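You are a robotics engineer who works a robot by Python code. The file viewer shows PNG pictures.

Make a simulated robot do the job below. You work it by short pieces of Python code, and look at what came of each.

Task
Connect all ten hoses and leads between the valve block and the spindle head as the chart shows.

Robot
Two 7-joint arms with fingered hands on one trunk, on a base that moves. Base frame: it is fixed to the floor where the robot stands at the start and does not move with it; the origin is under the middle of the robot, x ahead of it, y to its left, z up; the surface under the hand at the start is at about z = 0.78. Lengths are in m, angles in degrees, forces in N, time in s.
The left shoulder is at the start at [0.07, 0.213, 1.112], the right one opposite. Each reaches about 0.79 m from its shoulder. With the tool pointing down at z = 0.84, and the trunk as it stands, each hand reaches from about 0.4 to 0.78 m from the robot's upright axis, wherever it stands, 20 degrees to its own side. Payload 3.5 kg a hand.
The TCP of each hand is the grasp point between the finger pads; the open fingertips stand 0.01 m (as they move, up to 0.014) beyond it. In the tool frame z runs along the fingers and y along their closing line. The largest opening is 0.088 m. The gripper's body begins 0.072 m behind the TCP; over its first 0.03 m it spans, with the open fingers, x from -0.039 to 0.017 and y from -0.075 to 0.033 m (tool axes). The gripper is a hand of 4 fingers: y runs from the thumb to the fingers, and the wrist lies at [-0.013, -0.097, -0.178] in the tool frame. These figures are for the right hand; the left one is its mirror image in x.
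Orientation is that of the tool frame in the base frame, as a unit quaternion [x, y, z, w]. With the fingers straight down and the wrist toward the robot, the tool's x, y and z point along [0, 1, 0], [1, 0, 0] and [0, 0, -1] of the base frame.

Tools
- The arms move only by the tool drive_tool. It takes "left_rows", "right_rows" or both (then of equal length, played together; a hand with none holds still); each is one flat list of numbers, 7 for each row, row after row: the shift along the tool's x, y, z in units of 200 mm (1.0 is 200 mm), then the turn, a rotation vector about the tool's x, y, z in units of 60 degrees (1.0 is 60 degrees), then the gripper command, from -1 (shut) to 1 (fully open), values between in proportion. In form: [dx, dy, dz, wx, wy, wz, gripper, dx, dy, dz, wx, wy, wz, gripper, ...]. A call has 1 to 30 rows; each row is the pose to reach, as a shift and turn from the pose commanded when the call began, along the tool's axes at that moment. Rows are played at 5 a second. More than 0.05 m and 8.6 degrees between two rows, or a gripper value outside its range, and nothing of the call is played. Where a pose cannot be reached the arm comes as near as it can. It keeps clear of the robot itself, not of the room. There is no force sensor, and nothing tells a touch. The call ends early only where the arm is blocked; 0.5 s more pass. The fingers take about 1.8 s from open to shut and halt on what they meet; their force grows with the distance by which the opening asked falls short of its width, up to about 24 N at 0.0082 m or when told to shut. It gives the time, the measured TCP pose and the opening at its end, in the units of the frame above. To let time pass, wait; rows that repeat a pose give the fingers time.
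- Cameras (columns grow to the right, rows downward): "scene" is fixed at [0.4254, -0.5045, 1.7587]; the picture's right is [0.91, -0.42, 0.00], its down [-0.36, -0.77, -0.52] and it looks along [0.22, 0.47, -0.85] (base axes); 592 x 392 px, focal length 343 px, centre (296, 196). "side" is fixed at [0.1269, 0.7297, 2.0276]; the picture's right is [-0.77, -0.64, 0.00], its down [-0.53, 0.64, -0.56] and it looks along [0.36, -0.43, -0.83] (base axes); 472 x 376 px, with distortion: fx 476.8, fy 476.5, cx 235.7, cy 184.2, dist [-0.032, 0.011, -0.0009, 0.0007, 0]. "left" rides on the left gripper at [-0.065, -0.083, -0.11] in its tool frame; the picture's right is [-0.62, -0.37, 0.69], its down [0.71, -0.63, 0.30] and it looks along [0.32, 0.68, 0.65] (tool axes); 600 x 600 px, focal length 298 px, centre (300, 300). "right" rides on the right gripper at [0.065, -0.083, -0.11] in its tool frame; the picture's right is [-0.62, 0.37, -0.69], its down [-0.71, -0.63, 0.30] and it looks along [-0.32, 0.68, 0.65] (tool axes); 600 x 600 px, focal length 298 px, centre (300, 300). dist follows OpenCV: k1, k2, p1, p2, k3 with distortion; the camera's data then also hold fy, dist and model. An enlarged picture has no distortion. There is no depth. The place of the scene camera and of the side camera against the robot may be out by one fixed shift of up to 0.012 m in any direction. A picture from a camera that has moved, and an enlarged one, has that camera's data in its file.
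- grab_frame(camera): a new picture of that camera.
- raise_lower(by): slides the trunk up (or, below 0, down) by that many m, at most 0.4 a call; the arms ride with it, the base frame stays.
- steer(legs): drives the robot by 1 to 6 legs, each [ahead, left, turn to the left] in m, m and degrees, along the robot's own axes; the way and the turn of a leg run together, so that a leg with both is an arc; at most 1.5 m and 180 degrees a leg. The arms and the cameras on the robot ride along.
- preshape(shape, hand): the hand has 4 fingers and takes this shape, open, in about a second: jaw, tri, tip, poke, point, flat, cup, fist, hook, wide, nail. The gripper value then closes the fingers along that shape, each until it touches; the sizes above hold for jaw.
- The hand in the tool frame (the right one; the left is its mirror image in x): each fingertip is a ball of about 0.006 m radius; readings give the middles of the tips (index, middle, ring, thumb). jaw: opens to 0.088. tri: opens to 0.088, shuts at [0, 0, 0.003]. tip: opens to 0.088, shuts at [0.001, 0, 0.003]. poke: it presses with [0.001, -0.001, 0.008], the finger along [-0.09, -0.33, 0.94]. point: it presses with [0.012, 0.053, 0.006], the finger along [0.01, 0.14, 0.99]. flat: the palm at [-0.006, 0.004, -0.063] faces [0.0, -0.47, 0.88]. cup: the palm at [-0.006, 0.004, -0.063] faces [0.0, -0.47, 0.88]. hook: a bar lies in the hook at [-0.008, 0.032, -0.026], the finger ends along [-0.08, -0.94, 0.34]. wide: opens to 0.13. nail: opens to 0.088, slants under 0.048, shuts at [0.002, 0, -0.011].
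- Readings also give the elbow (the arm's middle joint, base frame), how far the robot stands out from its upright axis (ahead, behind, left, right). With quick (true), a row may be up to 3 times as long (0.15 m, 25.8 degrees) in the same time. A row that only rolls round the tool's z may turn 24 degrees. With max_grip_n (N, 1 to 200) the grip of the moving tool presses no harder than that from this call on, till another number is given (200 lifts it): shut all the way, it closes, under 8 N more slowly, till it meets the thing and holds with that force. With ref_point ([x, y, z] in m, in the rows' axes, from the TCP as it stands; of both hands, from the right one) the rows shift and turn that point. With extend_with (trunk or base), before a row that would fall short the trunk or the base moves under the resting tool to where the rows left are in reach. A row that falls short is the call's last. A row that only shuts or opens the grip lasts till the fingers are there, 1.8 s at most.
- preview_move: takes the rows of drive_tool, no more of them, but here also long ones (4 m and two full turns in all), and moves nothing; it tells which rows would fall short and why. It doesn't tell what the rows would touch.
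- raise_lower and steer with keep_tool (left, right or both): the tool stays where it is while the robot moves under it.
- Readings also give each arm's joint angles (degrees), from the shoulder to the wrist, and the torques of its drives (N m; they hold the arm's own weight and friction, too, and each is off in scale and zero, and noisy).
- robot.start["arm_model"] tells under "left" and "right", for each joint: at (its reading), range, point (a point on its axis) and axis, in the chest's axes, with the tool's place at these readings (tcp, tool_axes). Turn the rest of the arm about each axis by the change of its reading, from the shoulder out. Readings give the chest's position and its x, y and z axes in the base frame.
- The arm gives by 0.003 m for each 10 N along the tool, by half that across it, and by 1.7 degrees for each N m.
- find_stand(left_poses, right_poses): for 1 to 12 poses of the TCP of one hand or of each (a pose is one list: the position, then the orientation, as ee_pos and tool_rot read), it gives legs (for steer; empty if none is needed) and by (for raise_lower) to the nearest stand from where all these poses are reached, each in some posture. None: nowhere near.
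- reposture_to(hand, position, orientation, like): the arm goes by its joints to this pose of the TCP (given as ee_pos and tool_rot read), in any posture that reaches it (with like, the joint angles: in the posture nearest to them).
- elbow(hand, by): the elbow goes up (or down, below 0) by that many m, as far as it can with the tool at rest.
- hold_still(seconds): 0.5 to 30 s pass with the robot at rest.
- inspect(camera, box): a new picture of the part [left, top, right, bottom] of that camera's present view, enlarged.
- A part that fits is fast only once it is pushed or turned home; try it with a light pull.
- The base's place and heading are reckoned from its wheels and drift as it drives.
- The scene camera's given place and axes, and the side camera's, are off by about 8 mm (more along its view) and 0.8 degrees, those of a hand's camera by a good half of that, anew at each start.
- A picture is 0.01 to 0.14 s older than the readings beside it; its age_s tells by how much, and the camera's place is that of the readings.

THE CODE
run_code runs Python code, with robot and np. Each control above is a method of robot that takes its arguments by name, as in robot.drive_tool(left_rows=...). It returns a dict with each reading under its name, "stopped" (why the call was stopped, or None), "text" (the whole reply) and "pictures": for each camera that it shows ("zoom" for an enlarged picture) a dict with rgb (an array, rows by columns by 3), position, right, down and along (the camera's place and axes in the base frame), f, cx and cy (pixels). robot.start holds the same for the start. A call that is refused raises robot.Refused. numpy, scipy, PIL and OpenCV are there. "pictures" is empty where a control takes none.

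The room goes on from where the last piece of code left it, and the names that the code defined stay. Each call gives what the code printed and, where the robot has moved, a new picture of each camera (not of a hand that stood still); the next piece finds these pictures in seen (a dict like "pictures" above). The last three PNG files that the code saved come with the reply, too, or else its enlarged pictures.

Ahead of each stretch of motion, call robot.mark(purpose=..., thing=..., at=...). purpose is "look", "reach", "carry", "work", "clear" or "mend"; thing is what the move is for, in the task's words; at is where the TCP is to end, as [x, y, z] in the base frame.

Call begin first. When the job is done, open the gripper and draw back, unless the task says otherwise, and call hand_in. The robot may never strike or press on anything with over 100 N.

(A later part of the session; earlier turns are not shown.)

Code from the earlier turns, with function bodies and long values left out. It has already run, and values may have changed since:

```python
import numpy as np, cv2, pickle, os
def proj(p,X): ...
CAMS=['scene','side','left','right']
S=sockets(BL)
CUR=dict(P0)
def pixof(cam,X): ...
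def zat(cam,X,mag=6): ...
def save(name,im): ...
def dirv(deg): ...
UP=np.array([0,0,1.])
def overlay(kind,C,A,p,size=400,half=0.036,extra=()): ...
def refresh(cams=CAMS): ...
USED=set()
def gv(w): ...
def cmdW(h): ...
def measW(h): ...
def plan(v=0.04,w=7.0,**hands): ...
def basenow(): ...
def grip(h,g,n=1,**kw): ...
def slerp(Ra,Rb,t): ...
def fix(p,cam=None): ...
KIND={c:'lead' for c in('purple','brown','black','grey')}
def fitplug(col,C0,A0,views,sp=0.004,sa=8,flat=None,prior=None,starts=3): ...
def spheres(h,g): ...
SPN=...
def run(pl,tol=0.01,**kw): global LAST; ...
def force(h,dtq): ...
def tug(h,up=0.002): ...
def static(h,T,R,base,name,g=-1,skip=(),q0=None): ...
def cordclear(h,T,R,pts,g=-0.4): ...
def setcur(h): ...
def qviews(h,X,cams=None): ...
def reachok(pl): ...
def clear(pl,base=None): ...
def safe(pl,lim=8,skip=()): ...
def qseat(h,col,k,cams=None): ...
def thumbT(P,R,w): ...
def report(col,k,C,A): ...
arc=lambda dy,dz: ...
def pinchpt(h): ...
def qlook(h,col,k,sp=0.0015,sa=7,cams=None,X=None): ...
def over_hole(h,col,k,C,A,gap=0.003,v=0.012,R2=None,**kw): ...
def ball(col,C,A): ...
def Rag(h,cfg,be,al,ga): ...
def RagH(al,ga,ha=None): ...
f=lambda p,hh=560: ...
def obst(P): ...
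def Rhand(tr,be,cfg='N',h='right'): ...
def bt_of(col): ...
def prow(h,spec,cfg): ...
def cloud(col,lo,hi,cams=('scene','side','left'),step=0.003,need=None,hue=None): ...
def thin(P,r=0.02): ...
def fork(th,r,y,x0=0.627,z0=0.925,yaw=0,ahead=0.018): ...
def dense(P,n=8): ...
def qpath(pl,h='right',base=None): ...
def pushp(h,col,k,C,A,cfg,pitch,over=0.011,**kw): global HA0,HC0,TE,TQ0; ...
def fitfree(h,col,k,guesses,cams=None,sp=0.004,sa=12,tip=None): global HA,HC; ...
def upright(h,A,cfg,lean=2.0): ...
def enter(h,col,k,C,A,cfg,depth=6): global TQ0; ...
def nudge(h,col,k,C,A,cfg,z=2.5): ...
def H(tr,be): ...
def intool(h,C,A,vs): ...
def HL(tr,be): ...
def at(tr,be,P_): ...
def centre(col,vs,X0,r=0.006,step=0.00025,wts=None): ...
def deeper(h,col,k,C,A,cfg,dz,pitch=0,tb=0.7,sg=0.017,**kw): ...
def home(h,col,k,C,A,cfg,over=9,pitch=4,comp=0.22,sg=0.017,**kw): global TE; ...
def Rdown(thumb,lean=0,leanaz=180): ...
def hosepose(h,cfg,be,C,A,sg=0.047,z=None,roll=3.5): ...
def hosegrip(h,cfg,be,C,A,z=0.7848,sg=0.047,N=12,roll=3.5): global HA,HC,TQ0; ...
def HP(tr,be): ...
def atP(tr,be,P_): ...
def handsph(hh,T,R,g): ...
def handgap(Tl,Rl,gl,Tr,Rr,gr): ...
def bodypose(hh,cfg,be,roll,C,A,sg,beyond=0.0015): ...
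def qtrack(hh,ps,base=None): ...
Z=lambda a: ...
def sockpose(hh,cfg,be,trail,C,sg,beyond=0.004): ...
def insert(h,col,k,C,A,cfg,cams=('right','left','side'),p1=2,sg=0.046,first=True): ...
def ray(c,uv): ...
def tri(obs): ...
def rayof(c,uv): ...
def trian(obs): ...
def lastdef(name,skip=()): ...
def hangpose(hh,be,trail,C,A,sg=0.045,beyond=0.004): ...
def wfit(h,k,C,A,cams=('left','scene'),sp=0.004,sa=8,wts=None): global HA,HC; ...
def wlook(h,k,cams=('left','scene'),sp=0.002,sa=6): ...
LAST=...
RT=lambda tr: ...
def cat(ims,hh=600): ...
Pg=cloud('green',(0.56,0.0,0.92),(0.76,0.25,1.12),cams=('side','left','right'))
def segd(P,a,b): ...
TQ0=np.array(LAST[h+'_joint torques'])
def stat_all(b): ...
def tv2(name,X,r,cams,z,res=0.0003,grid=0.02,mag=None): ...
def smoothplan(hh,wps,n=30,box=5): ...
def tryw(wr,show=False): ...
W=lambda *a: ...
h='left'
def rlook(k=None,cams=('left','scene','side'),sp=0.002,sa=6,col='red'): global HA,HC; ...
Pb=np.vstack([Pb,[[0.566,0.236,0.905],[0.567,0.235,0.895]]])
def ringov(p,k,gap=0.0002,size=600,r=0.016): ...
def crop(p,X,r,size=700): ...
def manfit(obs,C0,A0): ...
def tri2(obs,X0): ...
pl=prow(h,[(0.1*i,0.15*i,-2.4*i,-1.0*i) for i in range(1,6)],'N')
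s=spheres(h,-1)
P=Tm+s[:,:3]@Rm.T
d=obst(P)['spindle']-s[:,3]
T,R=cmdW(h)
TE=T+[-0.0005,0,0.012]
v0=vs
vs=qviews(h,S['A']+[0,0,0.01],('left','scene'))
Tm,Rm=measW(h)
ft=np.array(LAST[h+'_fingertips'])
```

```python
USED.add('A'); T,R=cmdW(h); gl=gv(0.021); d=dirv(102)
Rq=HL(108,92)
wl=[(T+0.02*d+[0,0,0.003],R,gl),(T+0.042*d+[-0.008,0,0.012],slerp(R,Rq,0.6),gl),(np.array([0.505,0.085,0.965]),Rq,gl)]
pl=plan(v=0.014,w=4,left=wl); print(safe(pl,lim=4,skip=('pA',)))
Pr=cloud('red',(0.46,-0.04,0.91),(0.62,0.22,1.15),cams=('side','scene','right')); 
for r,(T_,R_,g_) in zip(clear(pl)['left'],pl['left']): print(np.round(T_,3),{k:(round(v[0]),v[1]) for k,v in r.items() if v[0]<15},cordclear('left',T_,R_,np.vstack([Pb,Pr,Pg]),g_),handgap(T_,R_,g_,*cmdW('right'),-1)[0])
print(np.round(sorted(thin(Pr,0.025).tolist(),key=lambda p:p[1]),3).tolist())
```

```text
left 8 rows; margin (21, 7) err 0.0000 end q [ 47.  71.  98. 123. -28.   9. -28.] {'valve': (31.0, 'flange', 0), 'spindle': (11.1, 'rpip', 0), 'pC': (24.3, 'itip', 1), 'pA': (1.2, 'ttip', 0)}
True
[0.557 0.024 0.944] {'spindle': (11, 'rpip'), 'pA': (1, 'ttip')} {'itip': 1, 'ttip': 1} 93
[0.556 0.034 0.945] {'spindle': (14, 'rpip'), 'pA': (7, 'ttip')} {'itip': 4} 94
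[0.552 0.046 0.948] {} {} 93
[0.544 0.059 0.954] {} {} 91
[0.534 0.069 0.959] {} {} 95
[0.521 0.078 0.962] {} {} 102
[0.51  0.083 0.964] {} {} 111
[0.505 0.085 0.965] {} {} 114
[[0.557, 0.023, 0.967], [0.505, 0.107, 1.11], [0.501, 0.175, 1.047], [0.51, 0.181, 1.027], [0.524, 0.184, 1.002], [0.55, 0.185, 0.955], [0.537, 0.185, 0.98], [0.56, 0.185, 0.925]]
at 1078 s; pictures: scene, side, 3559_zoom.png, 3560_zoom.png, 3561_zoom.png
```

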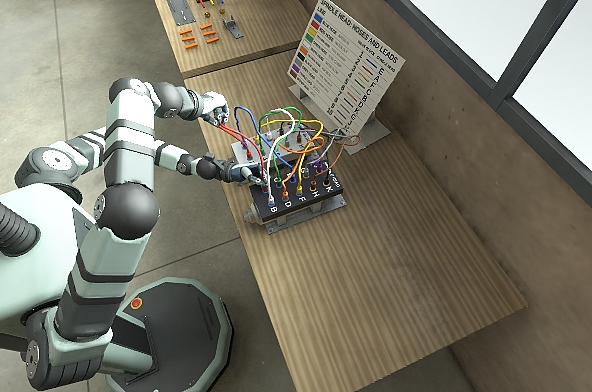

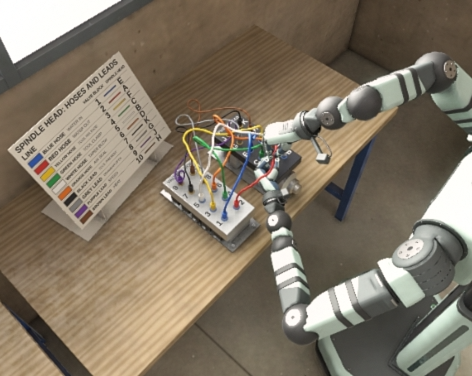

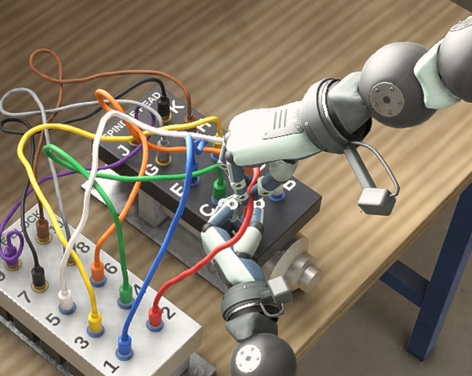

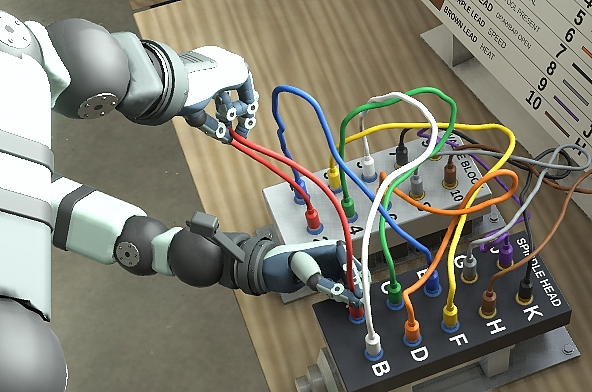

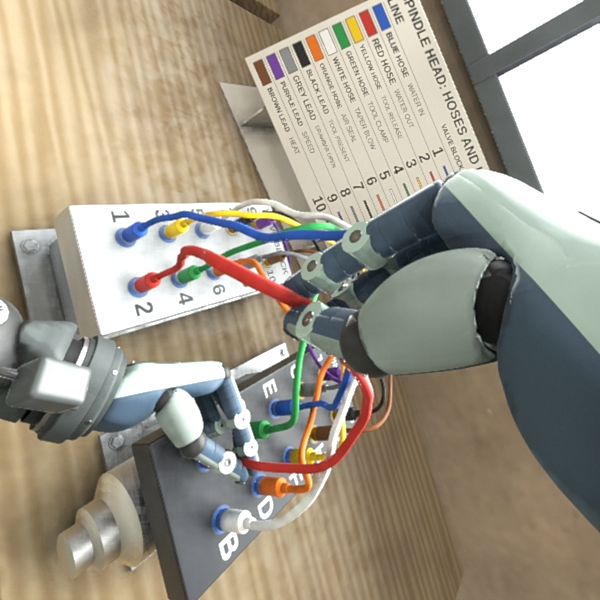

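```python
robot.mark(purpose='clear',thing='red plug in socket A',at=[0.505,0.085,0.965])
run({h:[(T-[0,0,0.0015],R,gl)]+[(a,b_,gl) for a,b_,c in pl[h]]},max_grip_n=10)
refresh()
COL={'1':'blue','E':'blue','2':'red','A':'red','3':'yellow','F':'yellow','4':'green','C':'green','5':'white','B':'white','6':'orange','D':'orange','7':'black','K':'black','8':'grey','G':'grey','9':'purple','J':'purple','10':'brown','H':'brown'}
def sheet(cam,keys,size=300,r=0.02,per=5):
    ims=[]
    for k in keys:
        X=S[k]+[0,0,0.008]; uv,d=pixof(cam,X); Hh,Ww=CUR[cam]['rgb'].shape[:2]
        if d<0.04 or not(0<uv[0]<Ww and 0<uv[1]<Hh): im=np.zeros((size,size,3),np.uint8)
        else: im=ringov(fix(zat(cam,X,min(6,d*26))),k,size=size,r=r)
        cv2.putText(im,k,(5,28),0,1,(255,0,255),2); ims.append(im)
    return np.vstack([np.hstack(ims[i:i+per]) for i in range(0,len(ims),per)])
K1=['1','3','5','7','9','2','4','6','8','10']; K2=list('ACEGJBDFHK')
save('s1',sheet('scene',K1+K2,size=340))
```

```text
left t=1080.9 at [0.5032 0.085  0.9672] off [-1.8  0.   2.2] 0.5 deg open 0.0231 q [ 32.  69. 117. 124. -22.   8. -30.] cz 1.1047
at 1081 s; pictures: scene, left, side, s1.png
```

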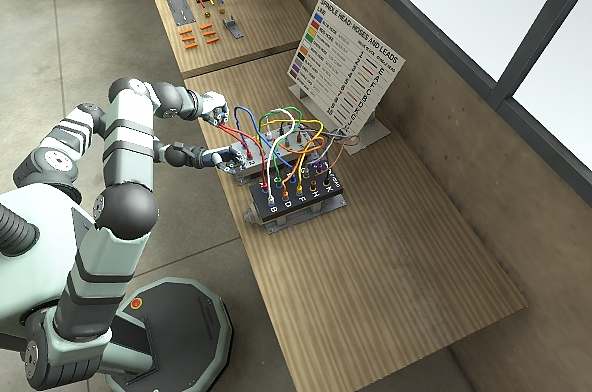

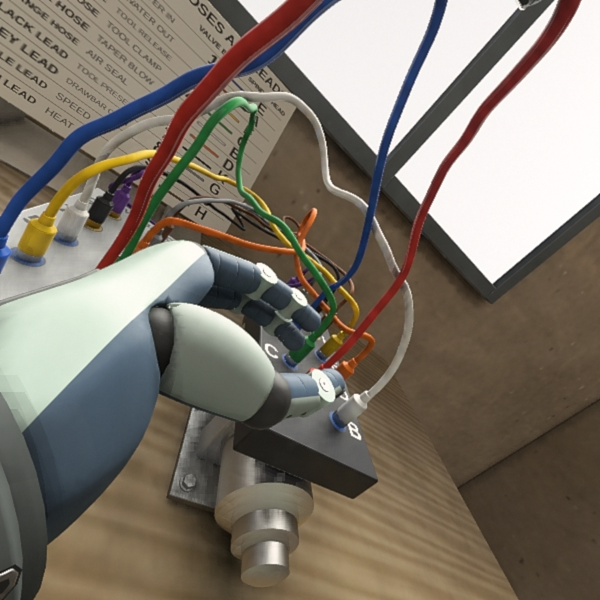

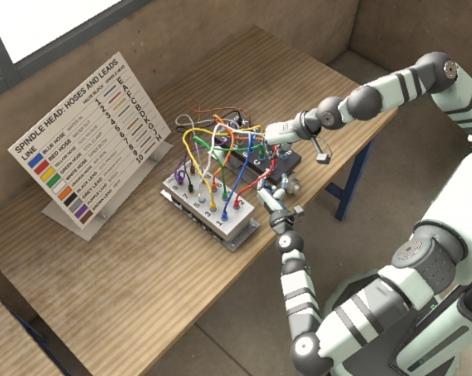

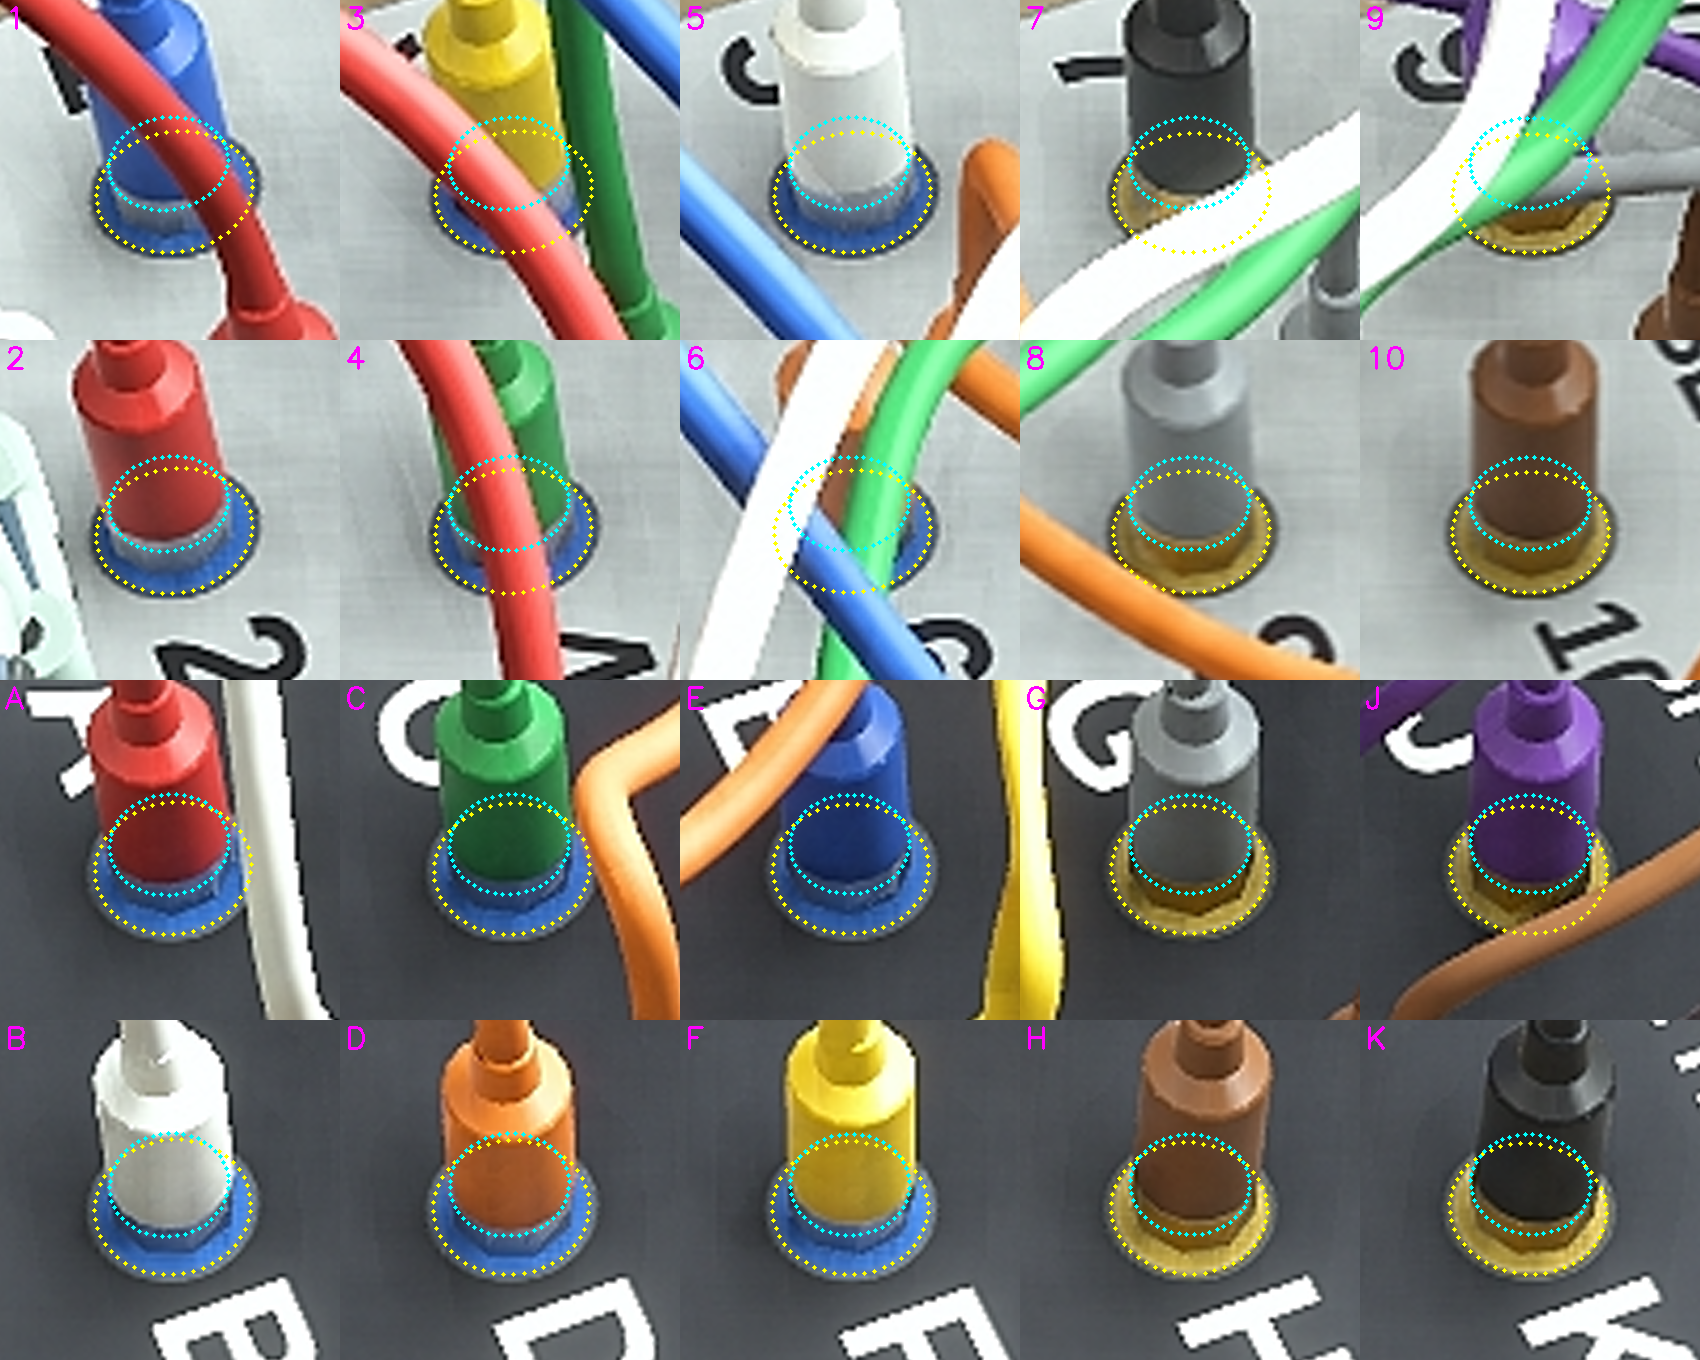

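```python
from scipy.ndimage import map_coordinates,gaussian_filter
def locreg(p,k):
    v=p['position']-S[k]; a0=np.arctan2(v[1],v[0]); t=a0+np.radians(np.linspace(-95,95,60)); ring_=lambda r:proj(p,S[k]+np.c_[r*np.cos(t),r*np.sin(t),np.zeros(60)])
    im=gaussian_filter(p['rgb'].astype(float),(0.7,0.7,0)); sg=1 if KIND[COL[k]]==KIND['red'] else -1; F=sg*(im[...,2]-im[...,0])/(im.sum(2)+60)
    pxmm=p['f']/np.linalg.norm(v)/1000; ui,uo=ring_(0.0087),ring_(0.0097); best=(-9,0,0); lim=(2.5 if p['cam'] in('left','right') else 0.8)*pxmm
    for dx in np.linspace(-lim,lim,33):
        for dy in np.linspace(-lim,lim,33):
            g=lambda u:map_coordinates(F,[u[:,1]+dy-0.5,u[:,0]+dx-0.5],order=1,mode='nearest'); s=np.clip(g(ui)-g(uo),-0.1,0.25).mean()
            if s>best[0]: best=(s,dx,dy)
    q=dict(p); q['cx']=p['cx']+best[1]; q['cy']=p['cy']+best[2]; return q,best[0],np.array(best[1:])/pxmm
def gaps(keys,cams,thr=0.07):
    ims=[]
    for k in keys:
        X=S[k]+[0,0,0.012]; vs=[]; info=[]
        for c in cams:
            if c in('left','right'): setcur(c)
            uv,d=pixof(c,X); Hh,Ww=CUR[c]['rgb'].shape[:2]
            if d<0.04 or not(15<uv[0]<Ww-15 and 15<uv[1]<Hh-15): continue
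            q,s,sh=locreg(fix(zat(c,X,min(6,d*26))),k)
            if s>thr: vs.append((q,1.0)); info.append((c,round(s,2)))
        if not vs: print(k,'no view'); continue
        def prior(C,A):
            q=C+A*((C[:,2]-S[k][2]+0.002)/-A[:,2])[:,None]; return 0.02*((q[:,:2]-S[k][:2])**2).sum(1)/0.0006**2+5*np.maximum(0,S[k][2]-0.0003-C[:,2])/0.01
        C,A,sc=fitplug(COL[k],S[k]+[0,0,0.001],-UP,vs,0.002,3,prior=prior)
        print(k,COL[k],'gap %.1f'%((C-S[k])[2]*1000),'xy',np.round((C-S[k])[:2]*1000,1),'lean %.1f'%np.degrees(np.arccos(-A[2])),[(a,b_,c_) for (a,b_),c_ in zip(info,sc)])
        row=[overlay(KIND[COL[k]],C,A,p,200,0.03) for p,w in vs]; row+=[np.zeros_like(row[0])]*(len(cams)-len(row)); ims.append(np.vstack(row))
    return np.hstack(ims)
save('g1',gaps(K2,CAMS)); save('g2',gaps(K1,CAMS))
```

```text
A red gap 0.6 xy [0.2 0.2] lean 1.0 [('scene', np.float64(0.14), 0.33), ('side', np.float64(0.07), 0.29), ('right', np.float64(0.2), 0.47)]
C green gap 0.6 xy [0.2 0.3] lean 1.2 [('scene', np.float64(0.16), 0.41), ('side', np.float64(0.12), 0.37), ('left', np.float64(0.13), 0.38), ('right', np.float64(0.18), 0.54)]
E blue gap 0.5 xy [0.  0.2] lean 1.8 [('scene', np.float64(0.14), 0.27), ('side', np.float64(0.08), 0.21), ('right', np.float64(0.16), 0.32)]
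G grey gap 0.8 xy [0.1 0.1] lean 0.4 [('scene', np.float64(0.11), 0.39), ('side', np.float64(0.08), 0.26)]
J purple gap 0.9 xy [-0.   0.1] lean 1.8 [('right', np.float64(0.09), 0.31)]
B white gap 0.2 xy [0.2 0.2] lean 1.3 [('scene', np.float64(0.15), 0.41), ('side', np.float64(0.1), 0.17), ('left', np.float64(0.17), 0.38), ('right', np.float64(0.21), 0.4)]
D orange gap 1.0 xy [-0.  -0.2] lean 1.7 [('scene', np.float64(0.15), 0.26), ('right', np.float64(0.17), 0.36)]
F yellow gap 0.8 xy [-0.   0.2] lean 1.5 [('scene', np.float64(0.14), 0.26), ('left', np.float64(0.11), 0.36)]
H brown gap 1.2 xy [0.3 0.3] lean 3.9 [('scene', np.float64(0.11), 0.24), ('right', np.float64(0.09), 0.11)]
K black gap -0.3 xy [0.4 0.3] lean 4.9 [('scene', np.float64(0.11), 0.26), ('right', np.float64(0.08), 0.23)]
1 blue gap 0.7 xy [ 0.4 -0. ] lean 2.5 [('scene', np.float64(0.08), 0.33), ('side', np.float64(0.14), 0.28), ('right', np.float64(0.21), 0.37)]
3 yellow gap 0.5 xy [ 0.4 -0. ] lean 0.5 [('side', np.float64(0.13), 0.23), ('left', np.float64(0.11), 0.4), ('right', np.float64(0.18), 0.29)]
5 white gap 0.4 xy [0.1 0.2] lean 2.0 [('scene', np.float64(0.13), 0.33), ('side', np.float64(0.12), 0.27), ('left', np.float64(0.13), 0.31), ('right', np.float64(0.15), 0.24)]
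7 black gap 0.8 xy [0.1 0. ] lean 1.5 [('side', np.float64(0.08), 0.35), ('left', np.float64(0.08), 0.48), ('right', np.float64(0.08), 0.28)]
9 purple gap 0.5 xy [ 0.1 -0.1] lean 1.0 [('side', np.float64(0.08), 0.31), ('right', np.float64(0.11), 0.22)]
2 red gap 1.5 xy [-0.2  0.1] lean 2.3 [('scene', np.float64(0.14), 0.36), ('side', np.float64(0.13), 0.3), ('right', np.float64(0.2), 0.3)]
4 green gap 0.7 xy [0.3 0.2] lean 1.3 [('scene', np.float64(0.09), 0.32), ('side', np.float64(0.08), 0.37), ('right', np.float64(0.16), 0.45)]
6 orange gap 2.2 xy [-0.1 -0.2] lean 1.7 [('side', np.float64(0.15), 0.23), ('right', np.float64(0.12), 0.17)]
8 grey gap 0.8 xy [-0. -0.] lean 0.8 [('scene', np.float64(0.08), 0.3)]
10 brown gap 1.2 xy [0.  0.2] lean 0.5 [('scene', np.float64(0.11), 0.17), ('side', np.float64(0.08), 0.21), ('right', np.float64(0.07), 0.23)]
at 1081 s; pictures: g1.png, g2.png
```

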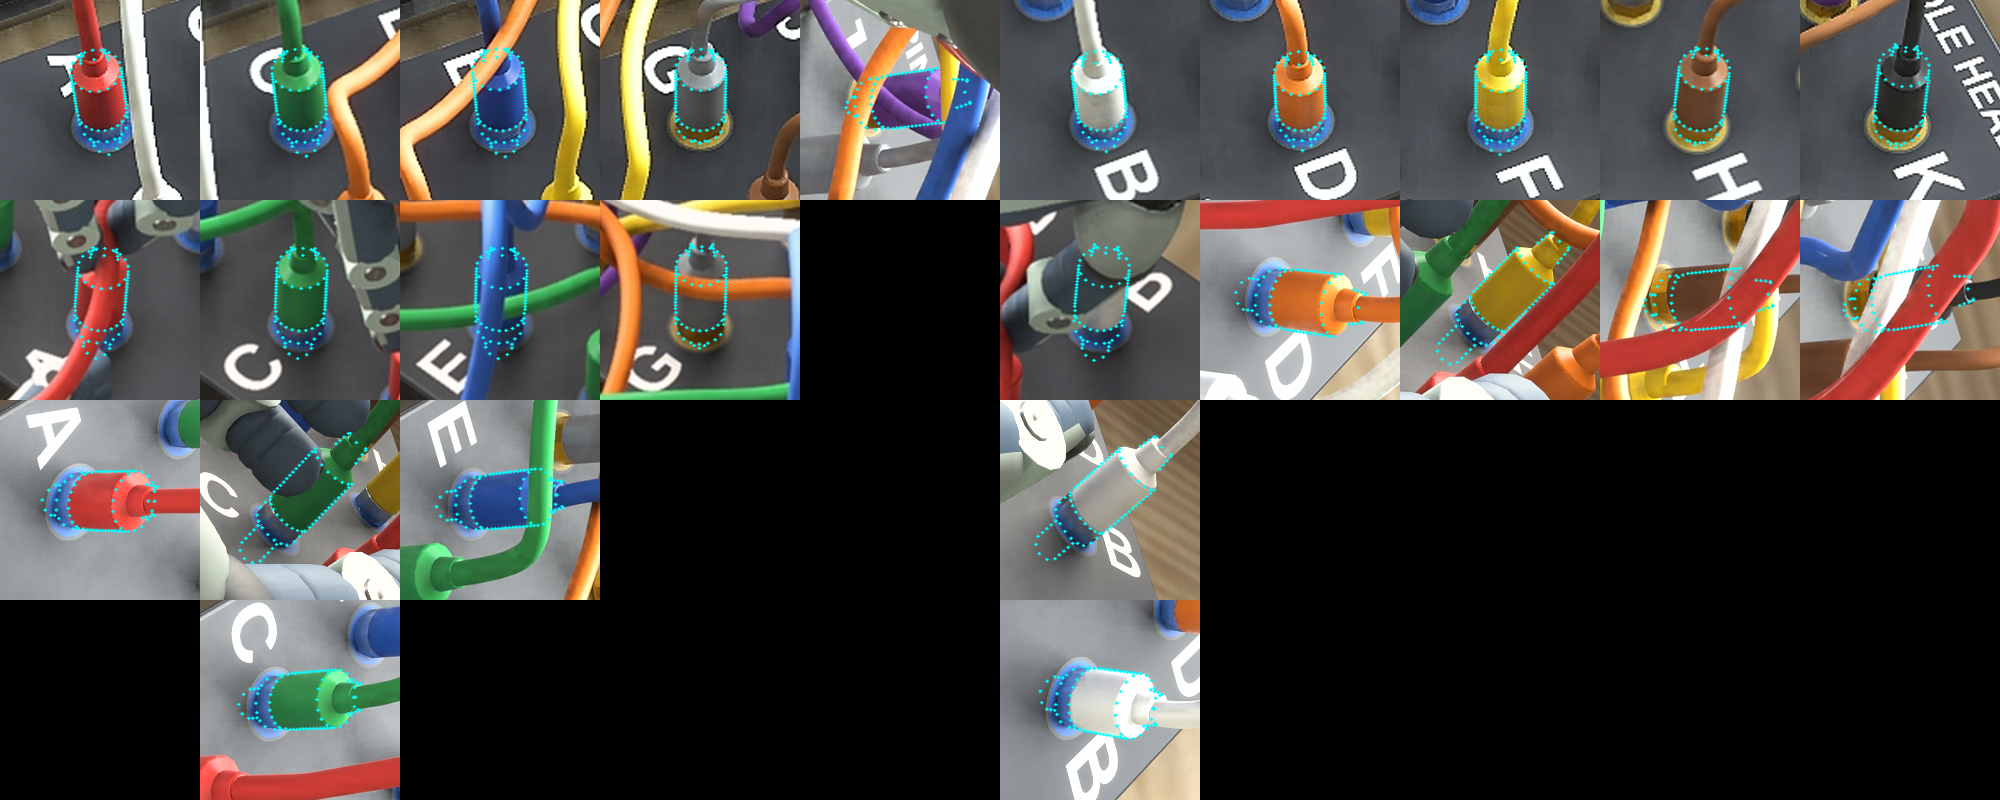

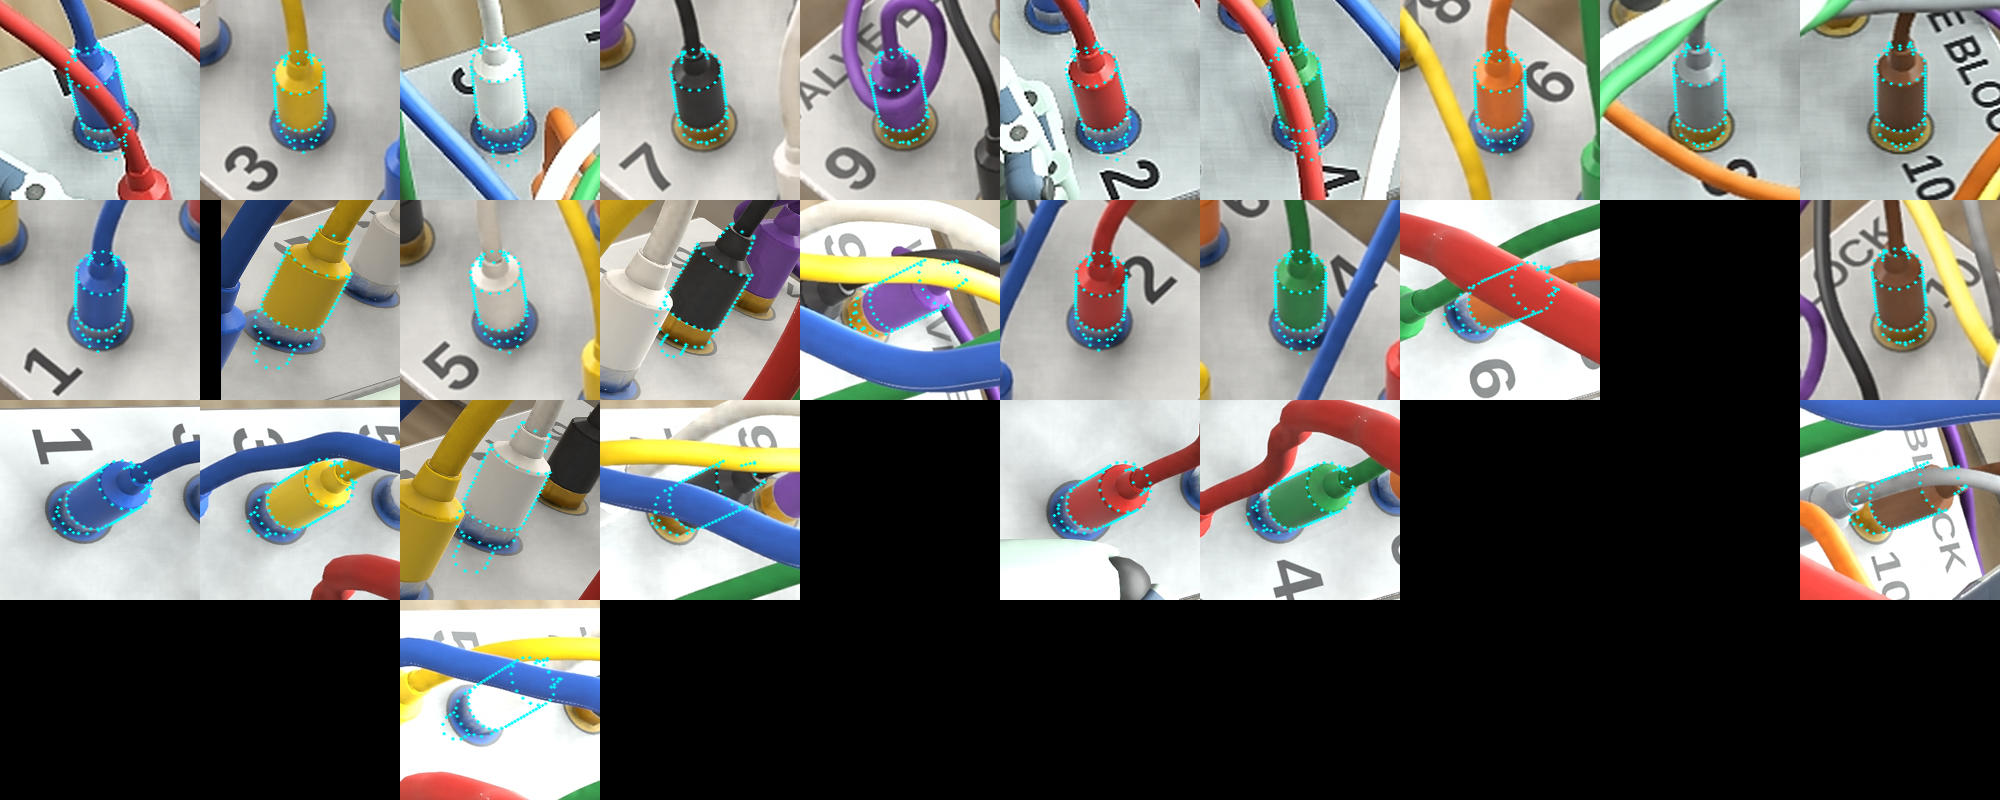

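```python
from matplotlib.path import Path as _P
```

```text
Traceback (most recent call last):
  File "code503", line 2, in <module>
    from matplotlib.path import Path as _P
ModuleNotFoundError: No module named 'matplotlib'
at 1081 s; pictures: none, as the robot has not moved
```

```python
POLY=np.array([(0,290),(190,232),(305,282),(330,315),(350,385),(265,434),(165,398),(65,530),(0,600)],np.float32)
def viewable(hh,T_,R_,keys):
    m=np.array([1,1,1.]) if hh=='left' else np.array([-1,1,1.]); cam=T_+R_@(np.array([-0.065,-0.083,-0.11])*m)
    r_=R_@(np.array([-0.62,-0.37,0.69]) if hh=='left' else np.array([-0.62,0.37,-0.69])); d_=R_@(np.array([0.71,-0.63,0.30])*m); a_=R_@(np.array([0.32,0.68,0.65])*m); out=[]
    for k in keys:
        v=S[k]+[0,0,0.008]-cam; u=np.array([300+298*(v@r_)/(v@a_),300+298*(v@d_)/(v@a_)]); uu=(float(u[0] if hh=='left' else 600-u[0]),float(u[1]))
        ok=cv2.pointPolygonTest(POLY,uu,True)<-8 and 15<u[0]<585 and 15<u[1]<585
        for o in S:
            if o!=k and segd(np.array([S[o]+[0,0,z] for z in(0.005,0.015,0.028)]),cam,S[k]+[0,0,0.006])<0.013: ok=False
        out.append(k if ok else '-')
    return np.round(cam,2),' '.join(out)
for T_,tr,be in (([0.46,0.09,0.90],135,78),([0.45,0.10,0.88],135,78),([0.44,0.10,0.90],130,75),([0.45,0.08,0.88],125,78),([0.43,0.12,0.90],135,70),([0.45,0.08,0.87],135,72)):
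    T_=np.array(T_); R_=HL(tr,be); print(viewable('left',T_,R_,K1+K2)); static('left',T_,R_,basenow(),'',g=gl,q0=np.array(LAST['left_joint angles']))
for T_,th,le in (([0.52,-0.22,0.97],240,0),([0.55,-0.2,0.95],235,5),([0.5,-0.17,0.97],225,8),([0.58,-0.2,0.95],245,0)):
    T_=np.array(T_); R_=Rdown(th,le); print(viewable('right',T_,R_,K1+K2)); static('right',T_,R_,basenow(),'',g=gl,q0=np.array(LAST['right_joint angles']))
```

```text
(array([0.33, 0.1 , 0.99]), '- 3 5 7 9 - 4 6 - - A - - - - B D F - -')
                       [ 14  51 113 137 -61  39 -84] e 0.000 m 7 {}
(array([0.32, 0.11, 0.97]), '1 3 5 7 - 2 4 - - - A - - - - B D F - -')
                       [ 11  54 111 135 -61  34 -81] e 0.000 m 9 {}
(array([0.32, 0.12, 0.99]), '- 3 5 7 9 - - - - - A - - - - B D F - -')
                       [ 19  63 106 141 -56  38 -75] e 0.000 m 3 {}
(array([0.33, 0.11, 0.97]), '1 3 5 7 - 2 4 - - - A - - - - B D F - -')
                       [ 23  61 102 133 -50  31 -65] e 0.000 m 11 {}
(array([0.31, 0.12, 1.  ]), '1 3 5 7 9 2 - - - - A - - - - B D F - -')
                       [ 10  60 114 144 -62  44 -88] e 0.015 m 0 {}
(array([0.33, 0.08, 0.97]), '1 3 - - - 2 4 6 8 - A - - - - B D - - -')
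                       [ 10  47 115 136 -61  41 -92] e 0.000 m 8 {}
(array([ 0.42, -0.26,  1.08]), '- 3 5 7 - 2 4 6 8 10 A C - - - B D F H -')
                       [119  50  68  99  48 -23 -89] e 0.000 m 36 {}
(array([ 0.44, -0.23,  1.05]), '- 3 5 7 - 2 4 6 - 10 A C - - - B D F H K')
                       [115  47  68  99  43 -12 -86] e 0.000 m 41 {}
(array([ 0.38, -0.18,  1.06]), '1 3 - - - 2 4 6 8 10 A - E G J B D F H -')
                       [119  49  72 118  48   4 -65] e 0.000 m 26 {}
(array([ 0.49, -0.25,  1.06]), '- - 5 7 9 2 4 6 8 - - C E - - B D F H -')
                       [114  36  63  79  42 -32 -96] e 0.000 m 42 {}
at 1081 s; pictures: none, as the robot has not moved
```

```python
Tl=np.array([0.452,0.082,0.878]); Rl=HL(129,76); print(viewable('left',Tl,Rl,K1+K2))
gr=gv(0.035)
pl=plan(v=0.02,w=5,left=[(np.array([0.47,0.086,0.935]),slerp(cmdW('left')[1],Rl,0.5),gv(0.03)),(Tl,Rl,gv(0.03))],right=[(np.array([0.51,0.108,1.118]),Rdown(208,8),-1)])
if safe(pl):
    robot.mark(purpose='clear',thing='red hose',at=[0.52,-0.22,0.97])
    if run(pl):
        grip('right',gr)
refresh()
Tr,Rr=cmdW('right'); save('v1',cat([zat('scene',Tr-[0,0,0.06],3)['rgb'],zat('side',Tr-[0,0,0.06],3)['rgb']]))
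```

```text
(array([0.33, 0.1 , 0.97]), '1 3 - 7 - 2 4 6 - - A - - - - B D F - -')
left 7 rows; margin (8, 3) err 0.0000 end q [ 23.  58. 100. 135. -59.  35. -75.] {}
right 7 rows; margin (8, 0) err 0.0000 end q [139. -12.  73.  70.  57. -15. -26.] {}
left t=1082.7 at [0.4515 0.0821 0.8785] off [-0.5  0.1  0.5] 0.2 deg open 0.0298 q [ 14.  57. 110. 136. -54.  35. -76.] cz 1.105
right t=1082.7 at [0.5089 0.1072 1.1175] off [-1.1 -0.9 -0.5] 0.2 deg open 0.0 q [132. -11.  85.  67.  69.  -6. -33.] cz 1.105
right t=1083.9 at [0.5092 0.1074 1.1178] off [-0.8 -0.7 -0.2] 0.2 deg open 0.0345 q [132. -11.  85.  67.  69.  -6. -33.] cz 1.105
at 1084 s; pictures: scene, right, left, side, v1.png
```

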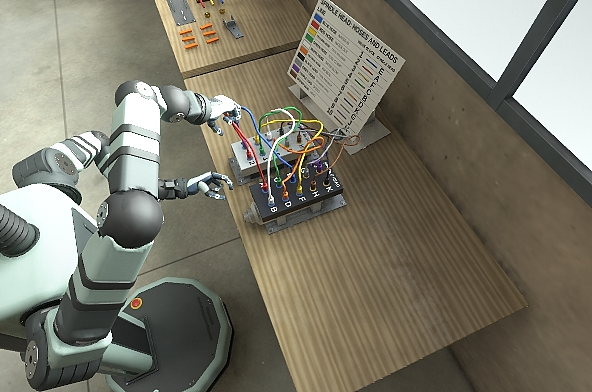

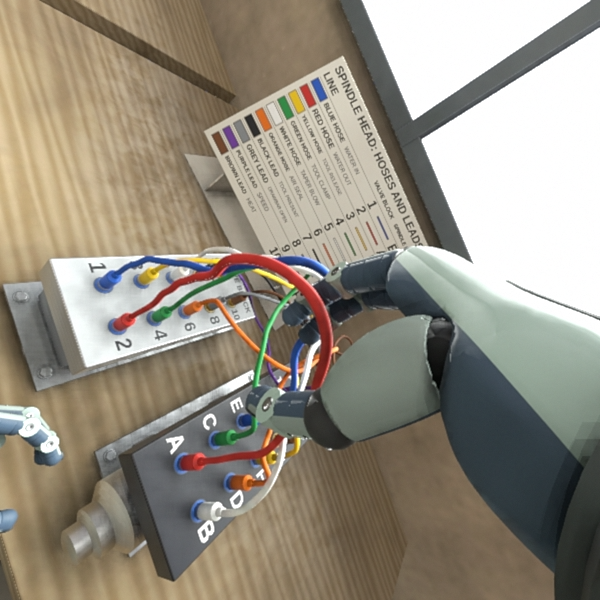

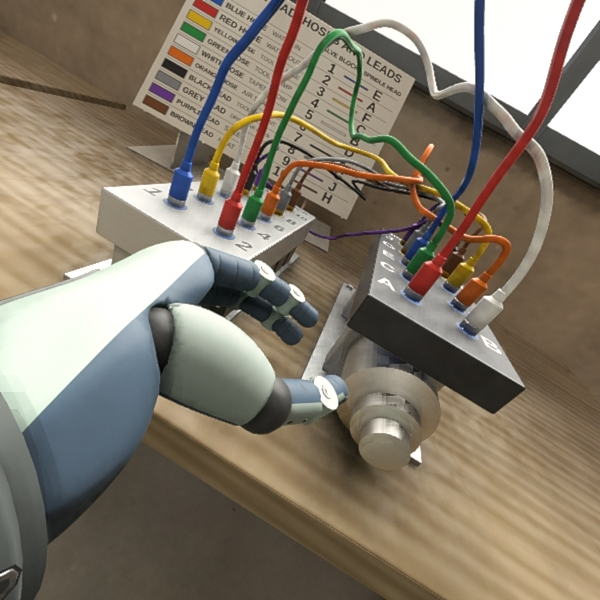

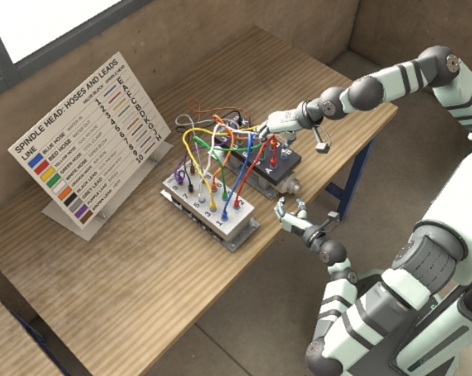

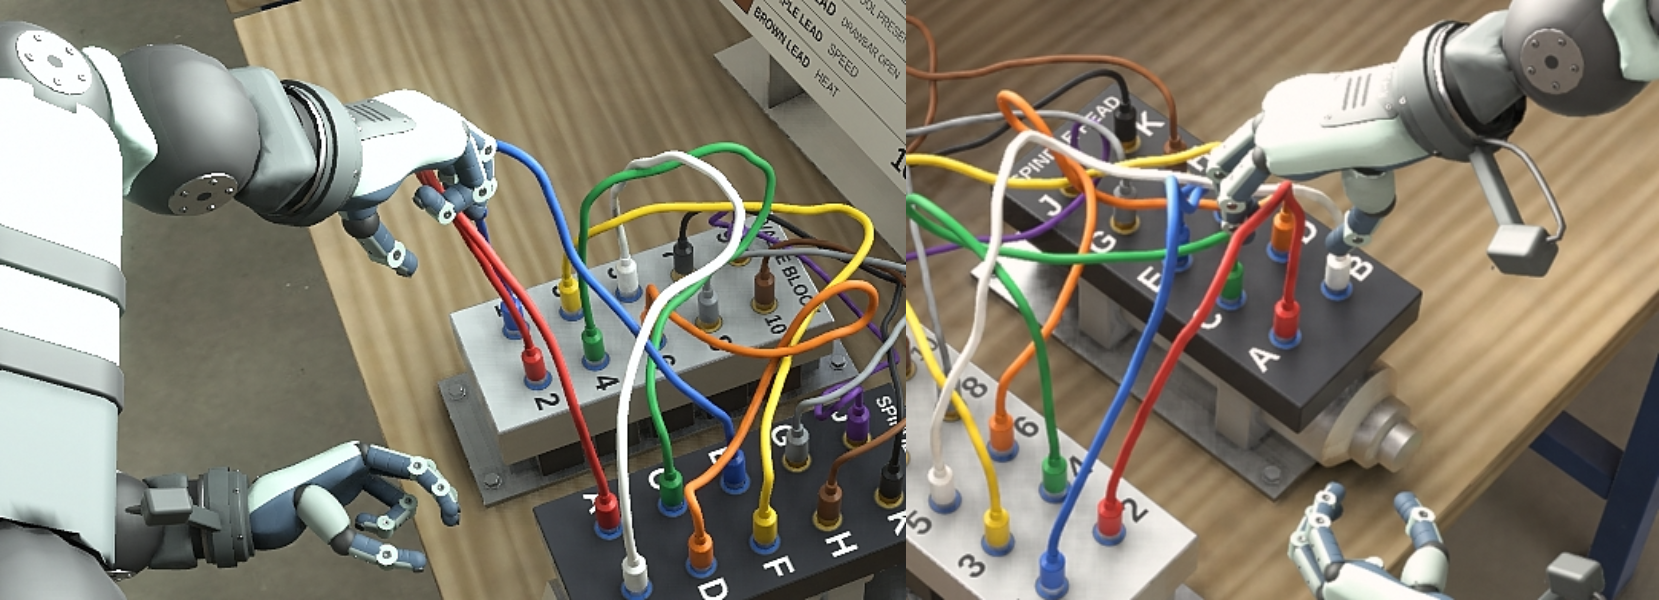

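```python
Pr=cloud('red',(0.47,-0.02,0.93),(0.60,0.22,1.17),cams=('side','scene','right')); Pr2=cloud('red',(0.47,-0.02,0.93),(0.60,0.22,1.17),cams=('side','scene','left')); Pr=np.vstack([Pr,Pr2])
print(np.round(sorted(thin(Pr,0.025).tolist(),key=lambda p:p[1]),3).tolist())
print(trian([('right',(322,322)),('side',(273.5,135.5))]))
Pr=np.vstack([Pr,[[0.51,0.115,1.138],[0.515,0.10,1.138],[0.522,0.08,1.125],[0.53,0.06,1.10],[0.507,0.135,1.125],[0.507,0.15,1.10]]])
wr=[(Tr+[0.004,-0.012,0.028],Rdown(209,8),gr),(np.array([0.515,0.055,1.18]),Rdown(212,8),gr),(np.array([0.505,-0.03,1.175]),Rdown(218,8),gr),(np.array([0.505,-0.15,1.09]),Rdown(230,4),gr),(np.array([0.52,-0.22,0.97]),Rdown(240,0),gr)]
pl=plan(v=0.03,w=5,right=wr); print(safe(pl))
for T_,R_,g_ in pl['right']: print(np.round(T_,3),cordclear('right',T_,R_,np.vstack([Pr,Pb]),g_))
save('v1',zat('right',Tr,2)['rgb'])
```

```text
[[0.558, 0.026, 0.939], [0.556, 0.03, 0.973], [0.555, 0.032, 0.996], [0.552, 0.036, 1.023], [0.544, 0.05, 1.053], [0.527, 0.091, 1.118], [0.537, 0.093, 1.091], [0.518, 0.124, 1.138], [0.522, 0.167, 1.094], [0.537, 0.175, 1.045], [0.542, 0.179, 1.018], [0.547, 0.181, 0.995], [0.553, 0.182, 0.969], [0.559, 0.183, 0.942]]
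(array([0.5112, 0.1148, 1.1461]), [4.8, 4.8])
right 17 rows; margin (11, 0) err 0.0000 end q [127.  47.  54. 100.  38. -25. -85.] {}
True
[0.512 0.105 1.127] {'itip': 4, 'idip': 4}
[0.514 0.094 1.148] {}
[0.515 0.073 1.173] {}
[0.515 0.046 1.18 ] {}
[0.511 0.016 1.179] {}
[ 0.506 -0.015  1.177] {}
[ 0.505 -0.043  1.173] {}
[ 0.505 -0.07   1.161] {}
[ 0.505 -0.096  1.143] {}
[ 0.505 -0.12   1.121] {}
[ 0.505 -0.142  1.099] {}
[ 0.505 -0.16   1.078] {}
[ 0.507 -0.178  1.054] {}
[ 0.511 -0.193  1.029] {}
[ 0.515 -0.207  1.001] {}
[ 0.519 -0.217  0.979] {}
[ 0.52 -0.22  0.97] {}
at 1084 s; pictures: scene, side, v1.png
```

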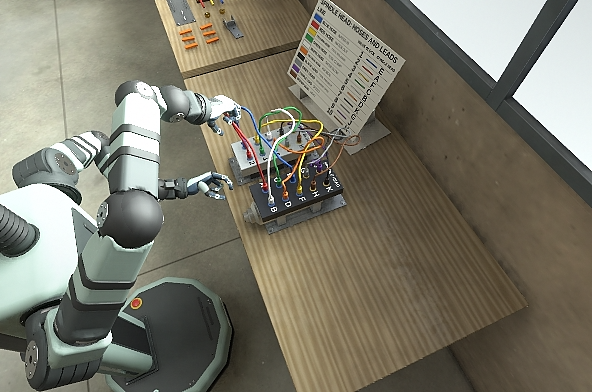

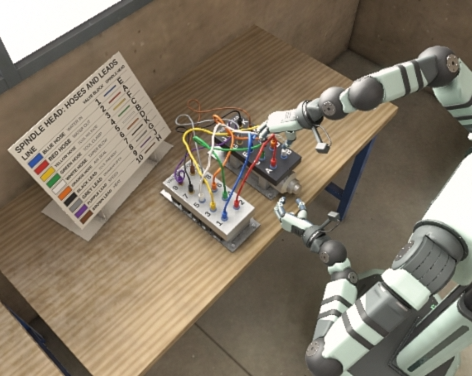

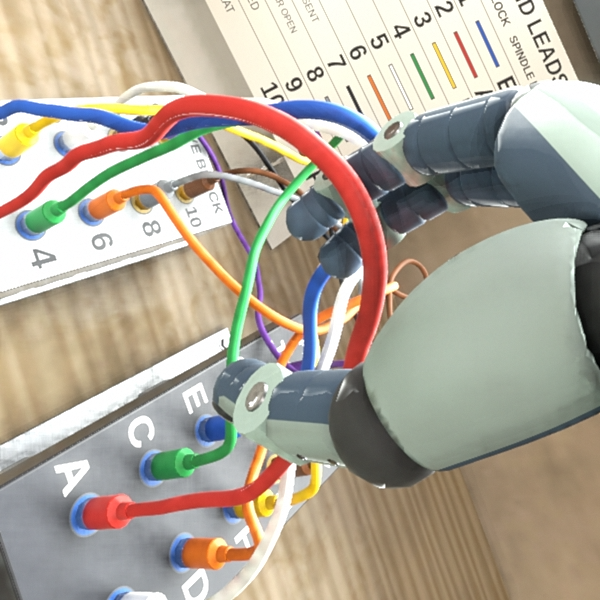

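```python
robot.mark(purpose='clear',thing='red hose',at=[0.52,-0.22,0.97]); run(pl)
refresh()
```

```text
right t=1088.4 at [ 0.5207 -0.221   0.9695] off [ 0.7 -1.  -0.5] 0.3 deg open 0.0345 q [117.  50.  72. 100.  52. -21. -90.] cz 1.1034
at 1088 s; pictures: scene, right, side
```

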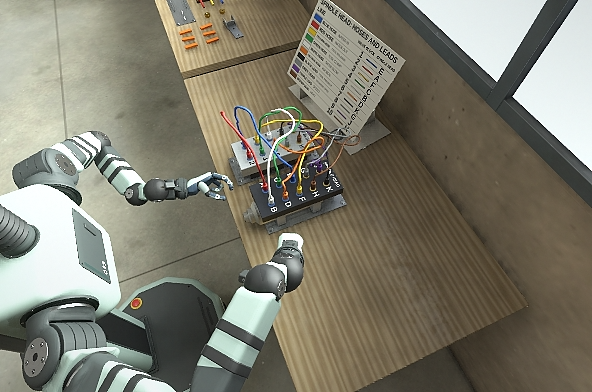

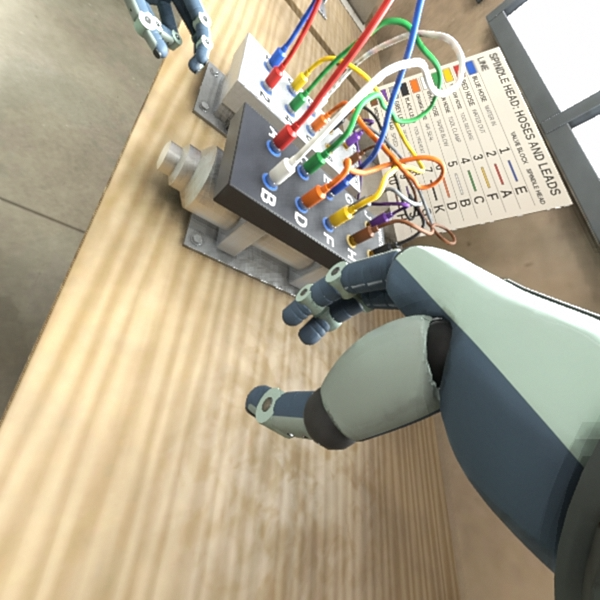

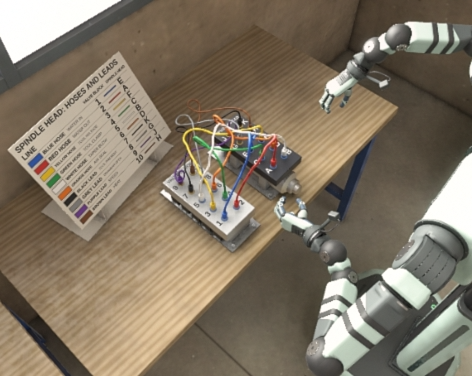

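```python
save('g1',gaps(K2,CAMS,thr=0.06)); save('g2',gaps(K1,CAMS,thr=0.06))
```

```text
A red gap 0.5 xy [0.3 0.2] lean 1.1 [('scene', np.float64(0.14), 0.3), ('side', np.float64(0.12), 0.42), ('left', np.float64(0.1), 0.6), ('right', np.float64(0.21), 0.59)]
C green gap 0.6 xy [0.2 0.3] lean 1.5 [('scene', np.float64(0.15), 0.42), ('side', np.float64(0.07), 0.28), ('right', np.float64(0.18), 0.56)]
E blue gap 0.6 xy [-0.   0.3] lean 2.5 [('scene', np.float64(0.14), 0.26), ('side', np.float64(0.08), 0.25), ('left', np.float64(0.06), 0.09), ('right', np.float64(0.07), 0.35)]
G grey gap 0.8 xy [0.  0.1] lean 0.5 [('scene', np.float64(0.11), 0.39), ('side', np.float64(0.08), 0.27), ('right', np.float64(0.06), 0.29)]
J purple gap -0.3 xy [-0.2  0. ] lean 2.0 [('side', np.float64(0.07), 0.11)]
B white gap 0.1 xy [0.2 0.2] lean 1.0 [('scene', np.float64(0.14), 0.41), ('side', np.float64(0.12), 0.38), ('left', np.float64(0.09), 0.41), ('right', np.float64(0.22), 0.47)]
D orange gap 0.6 xy [0.2 0.1] lean 1.7 [('scene', np.float64(0.14), 0.27), ('side', np.float64(0.09), 0.2), ('left', np.float64(0.07), 0.4), ('right', np.float64(0.19), 0.46)]
F yellow gap 0.8 xy [0.3 0.3] lean 1.3 [('scene', np.float64(0.14), 0.28), ('side', np.float64(0.1), 0.17), ('left', np.float64(0.09), 0.39), ('right', np.float64(0.15), 0.53)]
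H brown gap 0.9 xy [0.3 0.3] lean 3.4 [('scene', np.float64(0.11), 0.23), ('right', np.float64(0.12), 0.37)]
K black gap 1.4 xy [0.1 0. ] lean 1.6 [('scene', np.float64(0.11), 0.29)]
1 blue gap 0.7 xy [ 0.2 -0.2] lean 1.5 [('scene', np.float64(0.09), 0.26), ('side', np.float64(0.14), 0.29), ('left', np.float64(0.13), 0.46), ('right', np.float64(0.11), 0.53)]
3 yellow gap 0.6 xy [0.3 0.1] lean 0.5 [('scene', np.float64(0.11), 0.22), ('side', np.float64(0.13), 0.22), ('left', np.float64(0.1), 0.36), ('right', np.float64(0.15), 0.4)]
5 white gap 0.8 xy [0.1 0.2] lean 2.0 [('scene', np.float64(0.13), 0.34), ('side', np.float64(0.12), 0.26), ('right', np.float64(0.08), 0.26)]
7 black gap 0.4 xy [ 0.3 -0.2] lean 6.9 [('side', np.float64(0.08), 0.35), ('left', np.float64(0.07), 0.27)]
9 purple gap 0.9 xy [0.1 0.1] lean 0.6 [('scene', np.float64(0.07), 0.19), ('side', np.float64(0.08), 0.31)]
2 red gap 0.7 xy [0.1 0.6] lean 1.8 [('scene', np.float64(0.14), 0.35), ('side', np.float64(0.13), 0.28), ('left', np.float64(0.13), 0.45), ('right', np.float64(0.19), 0.59)]
4 green gap 0.4 xy [0.2 0. ] lean 0.4 [('scene', np.float64(0.14), 0.43), ('side', np.float64(0.08), 0.34), ('left', np.float64(0.13), 0.57), ('right', np.float64(0.17), 0.58)]
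6 orange gap 1.0 xy [ 0.4 -0.2] lean 1.2 [('side', np.float64(0.15), 0.22), ('left', np.float64(0.07), 0.28), ('right', np.float64(0.16), 0.36)]
8 grey gap 0.6 xy [ 0. -0.] lean 1.2 [('scene', np.float64(0.07), 0.29), ('right', np.float64(0.07), 0.36)]
10 brown gap 0.3 xy [-0.2 -0. ] lean 1.1 [('scene', np.float64(0.11), 0.17), ('side', np.float64(0.08), 0.21), ('right', np.float64(0.07), 0.27)]
at 1088 s; pictures: g1.png, g2.png
```

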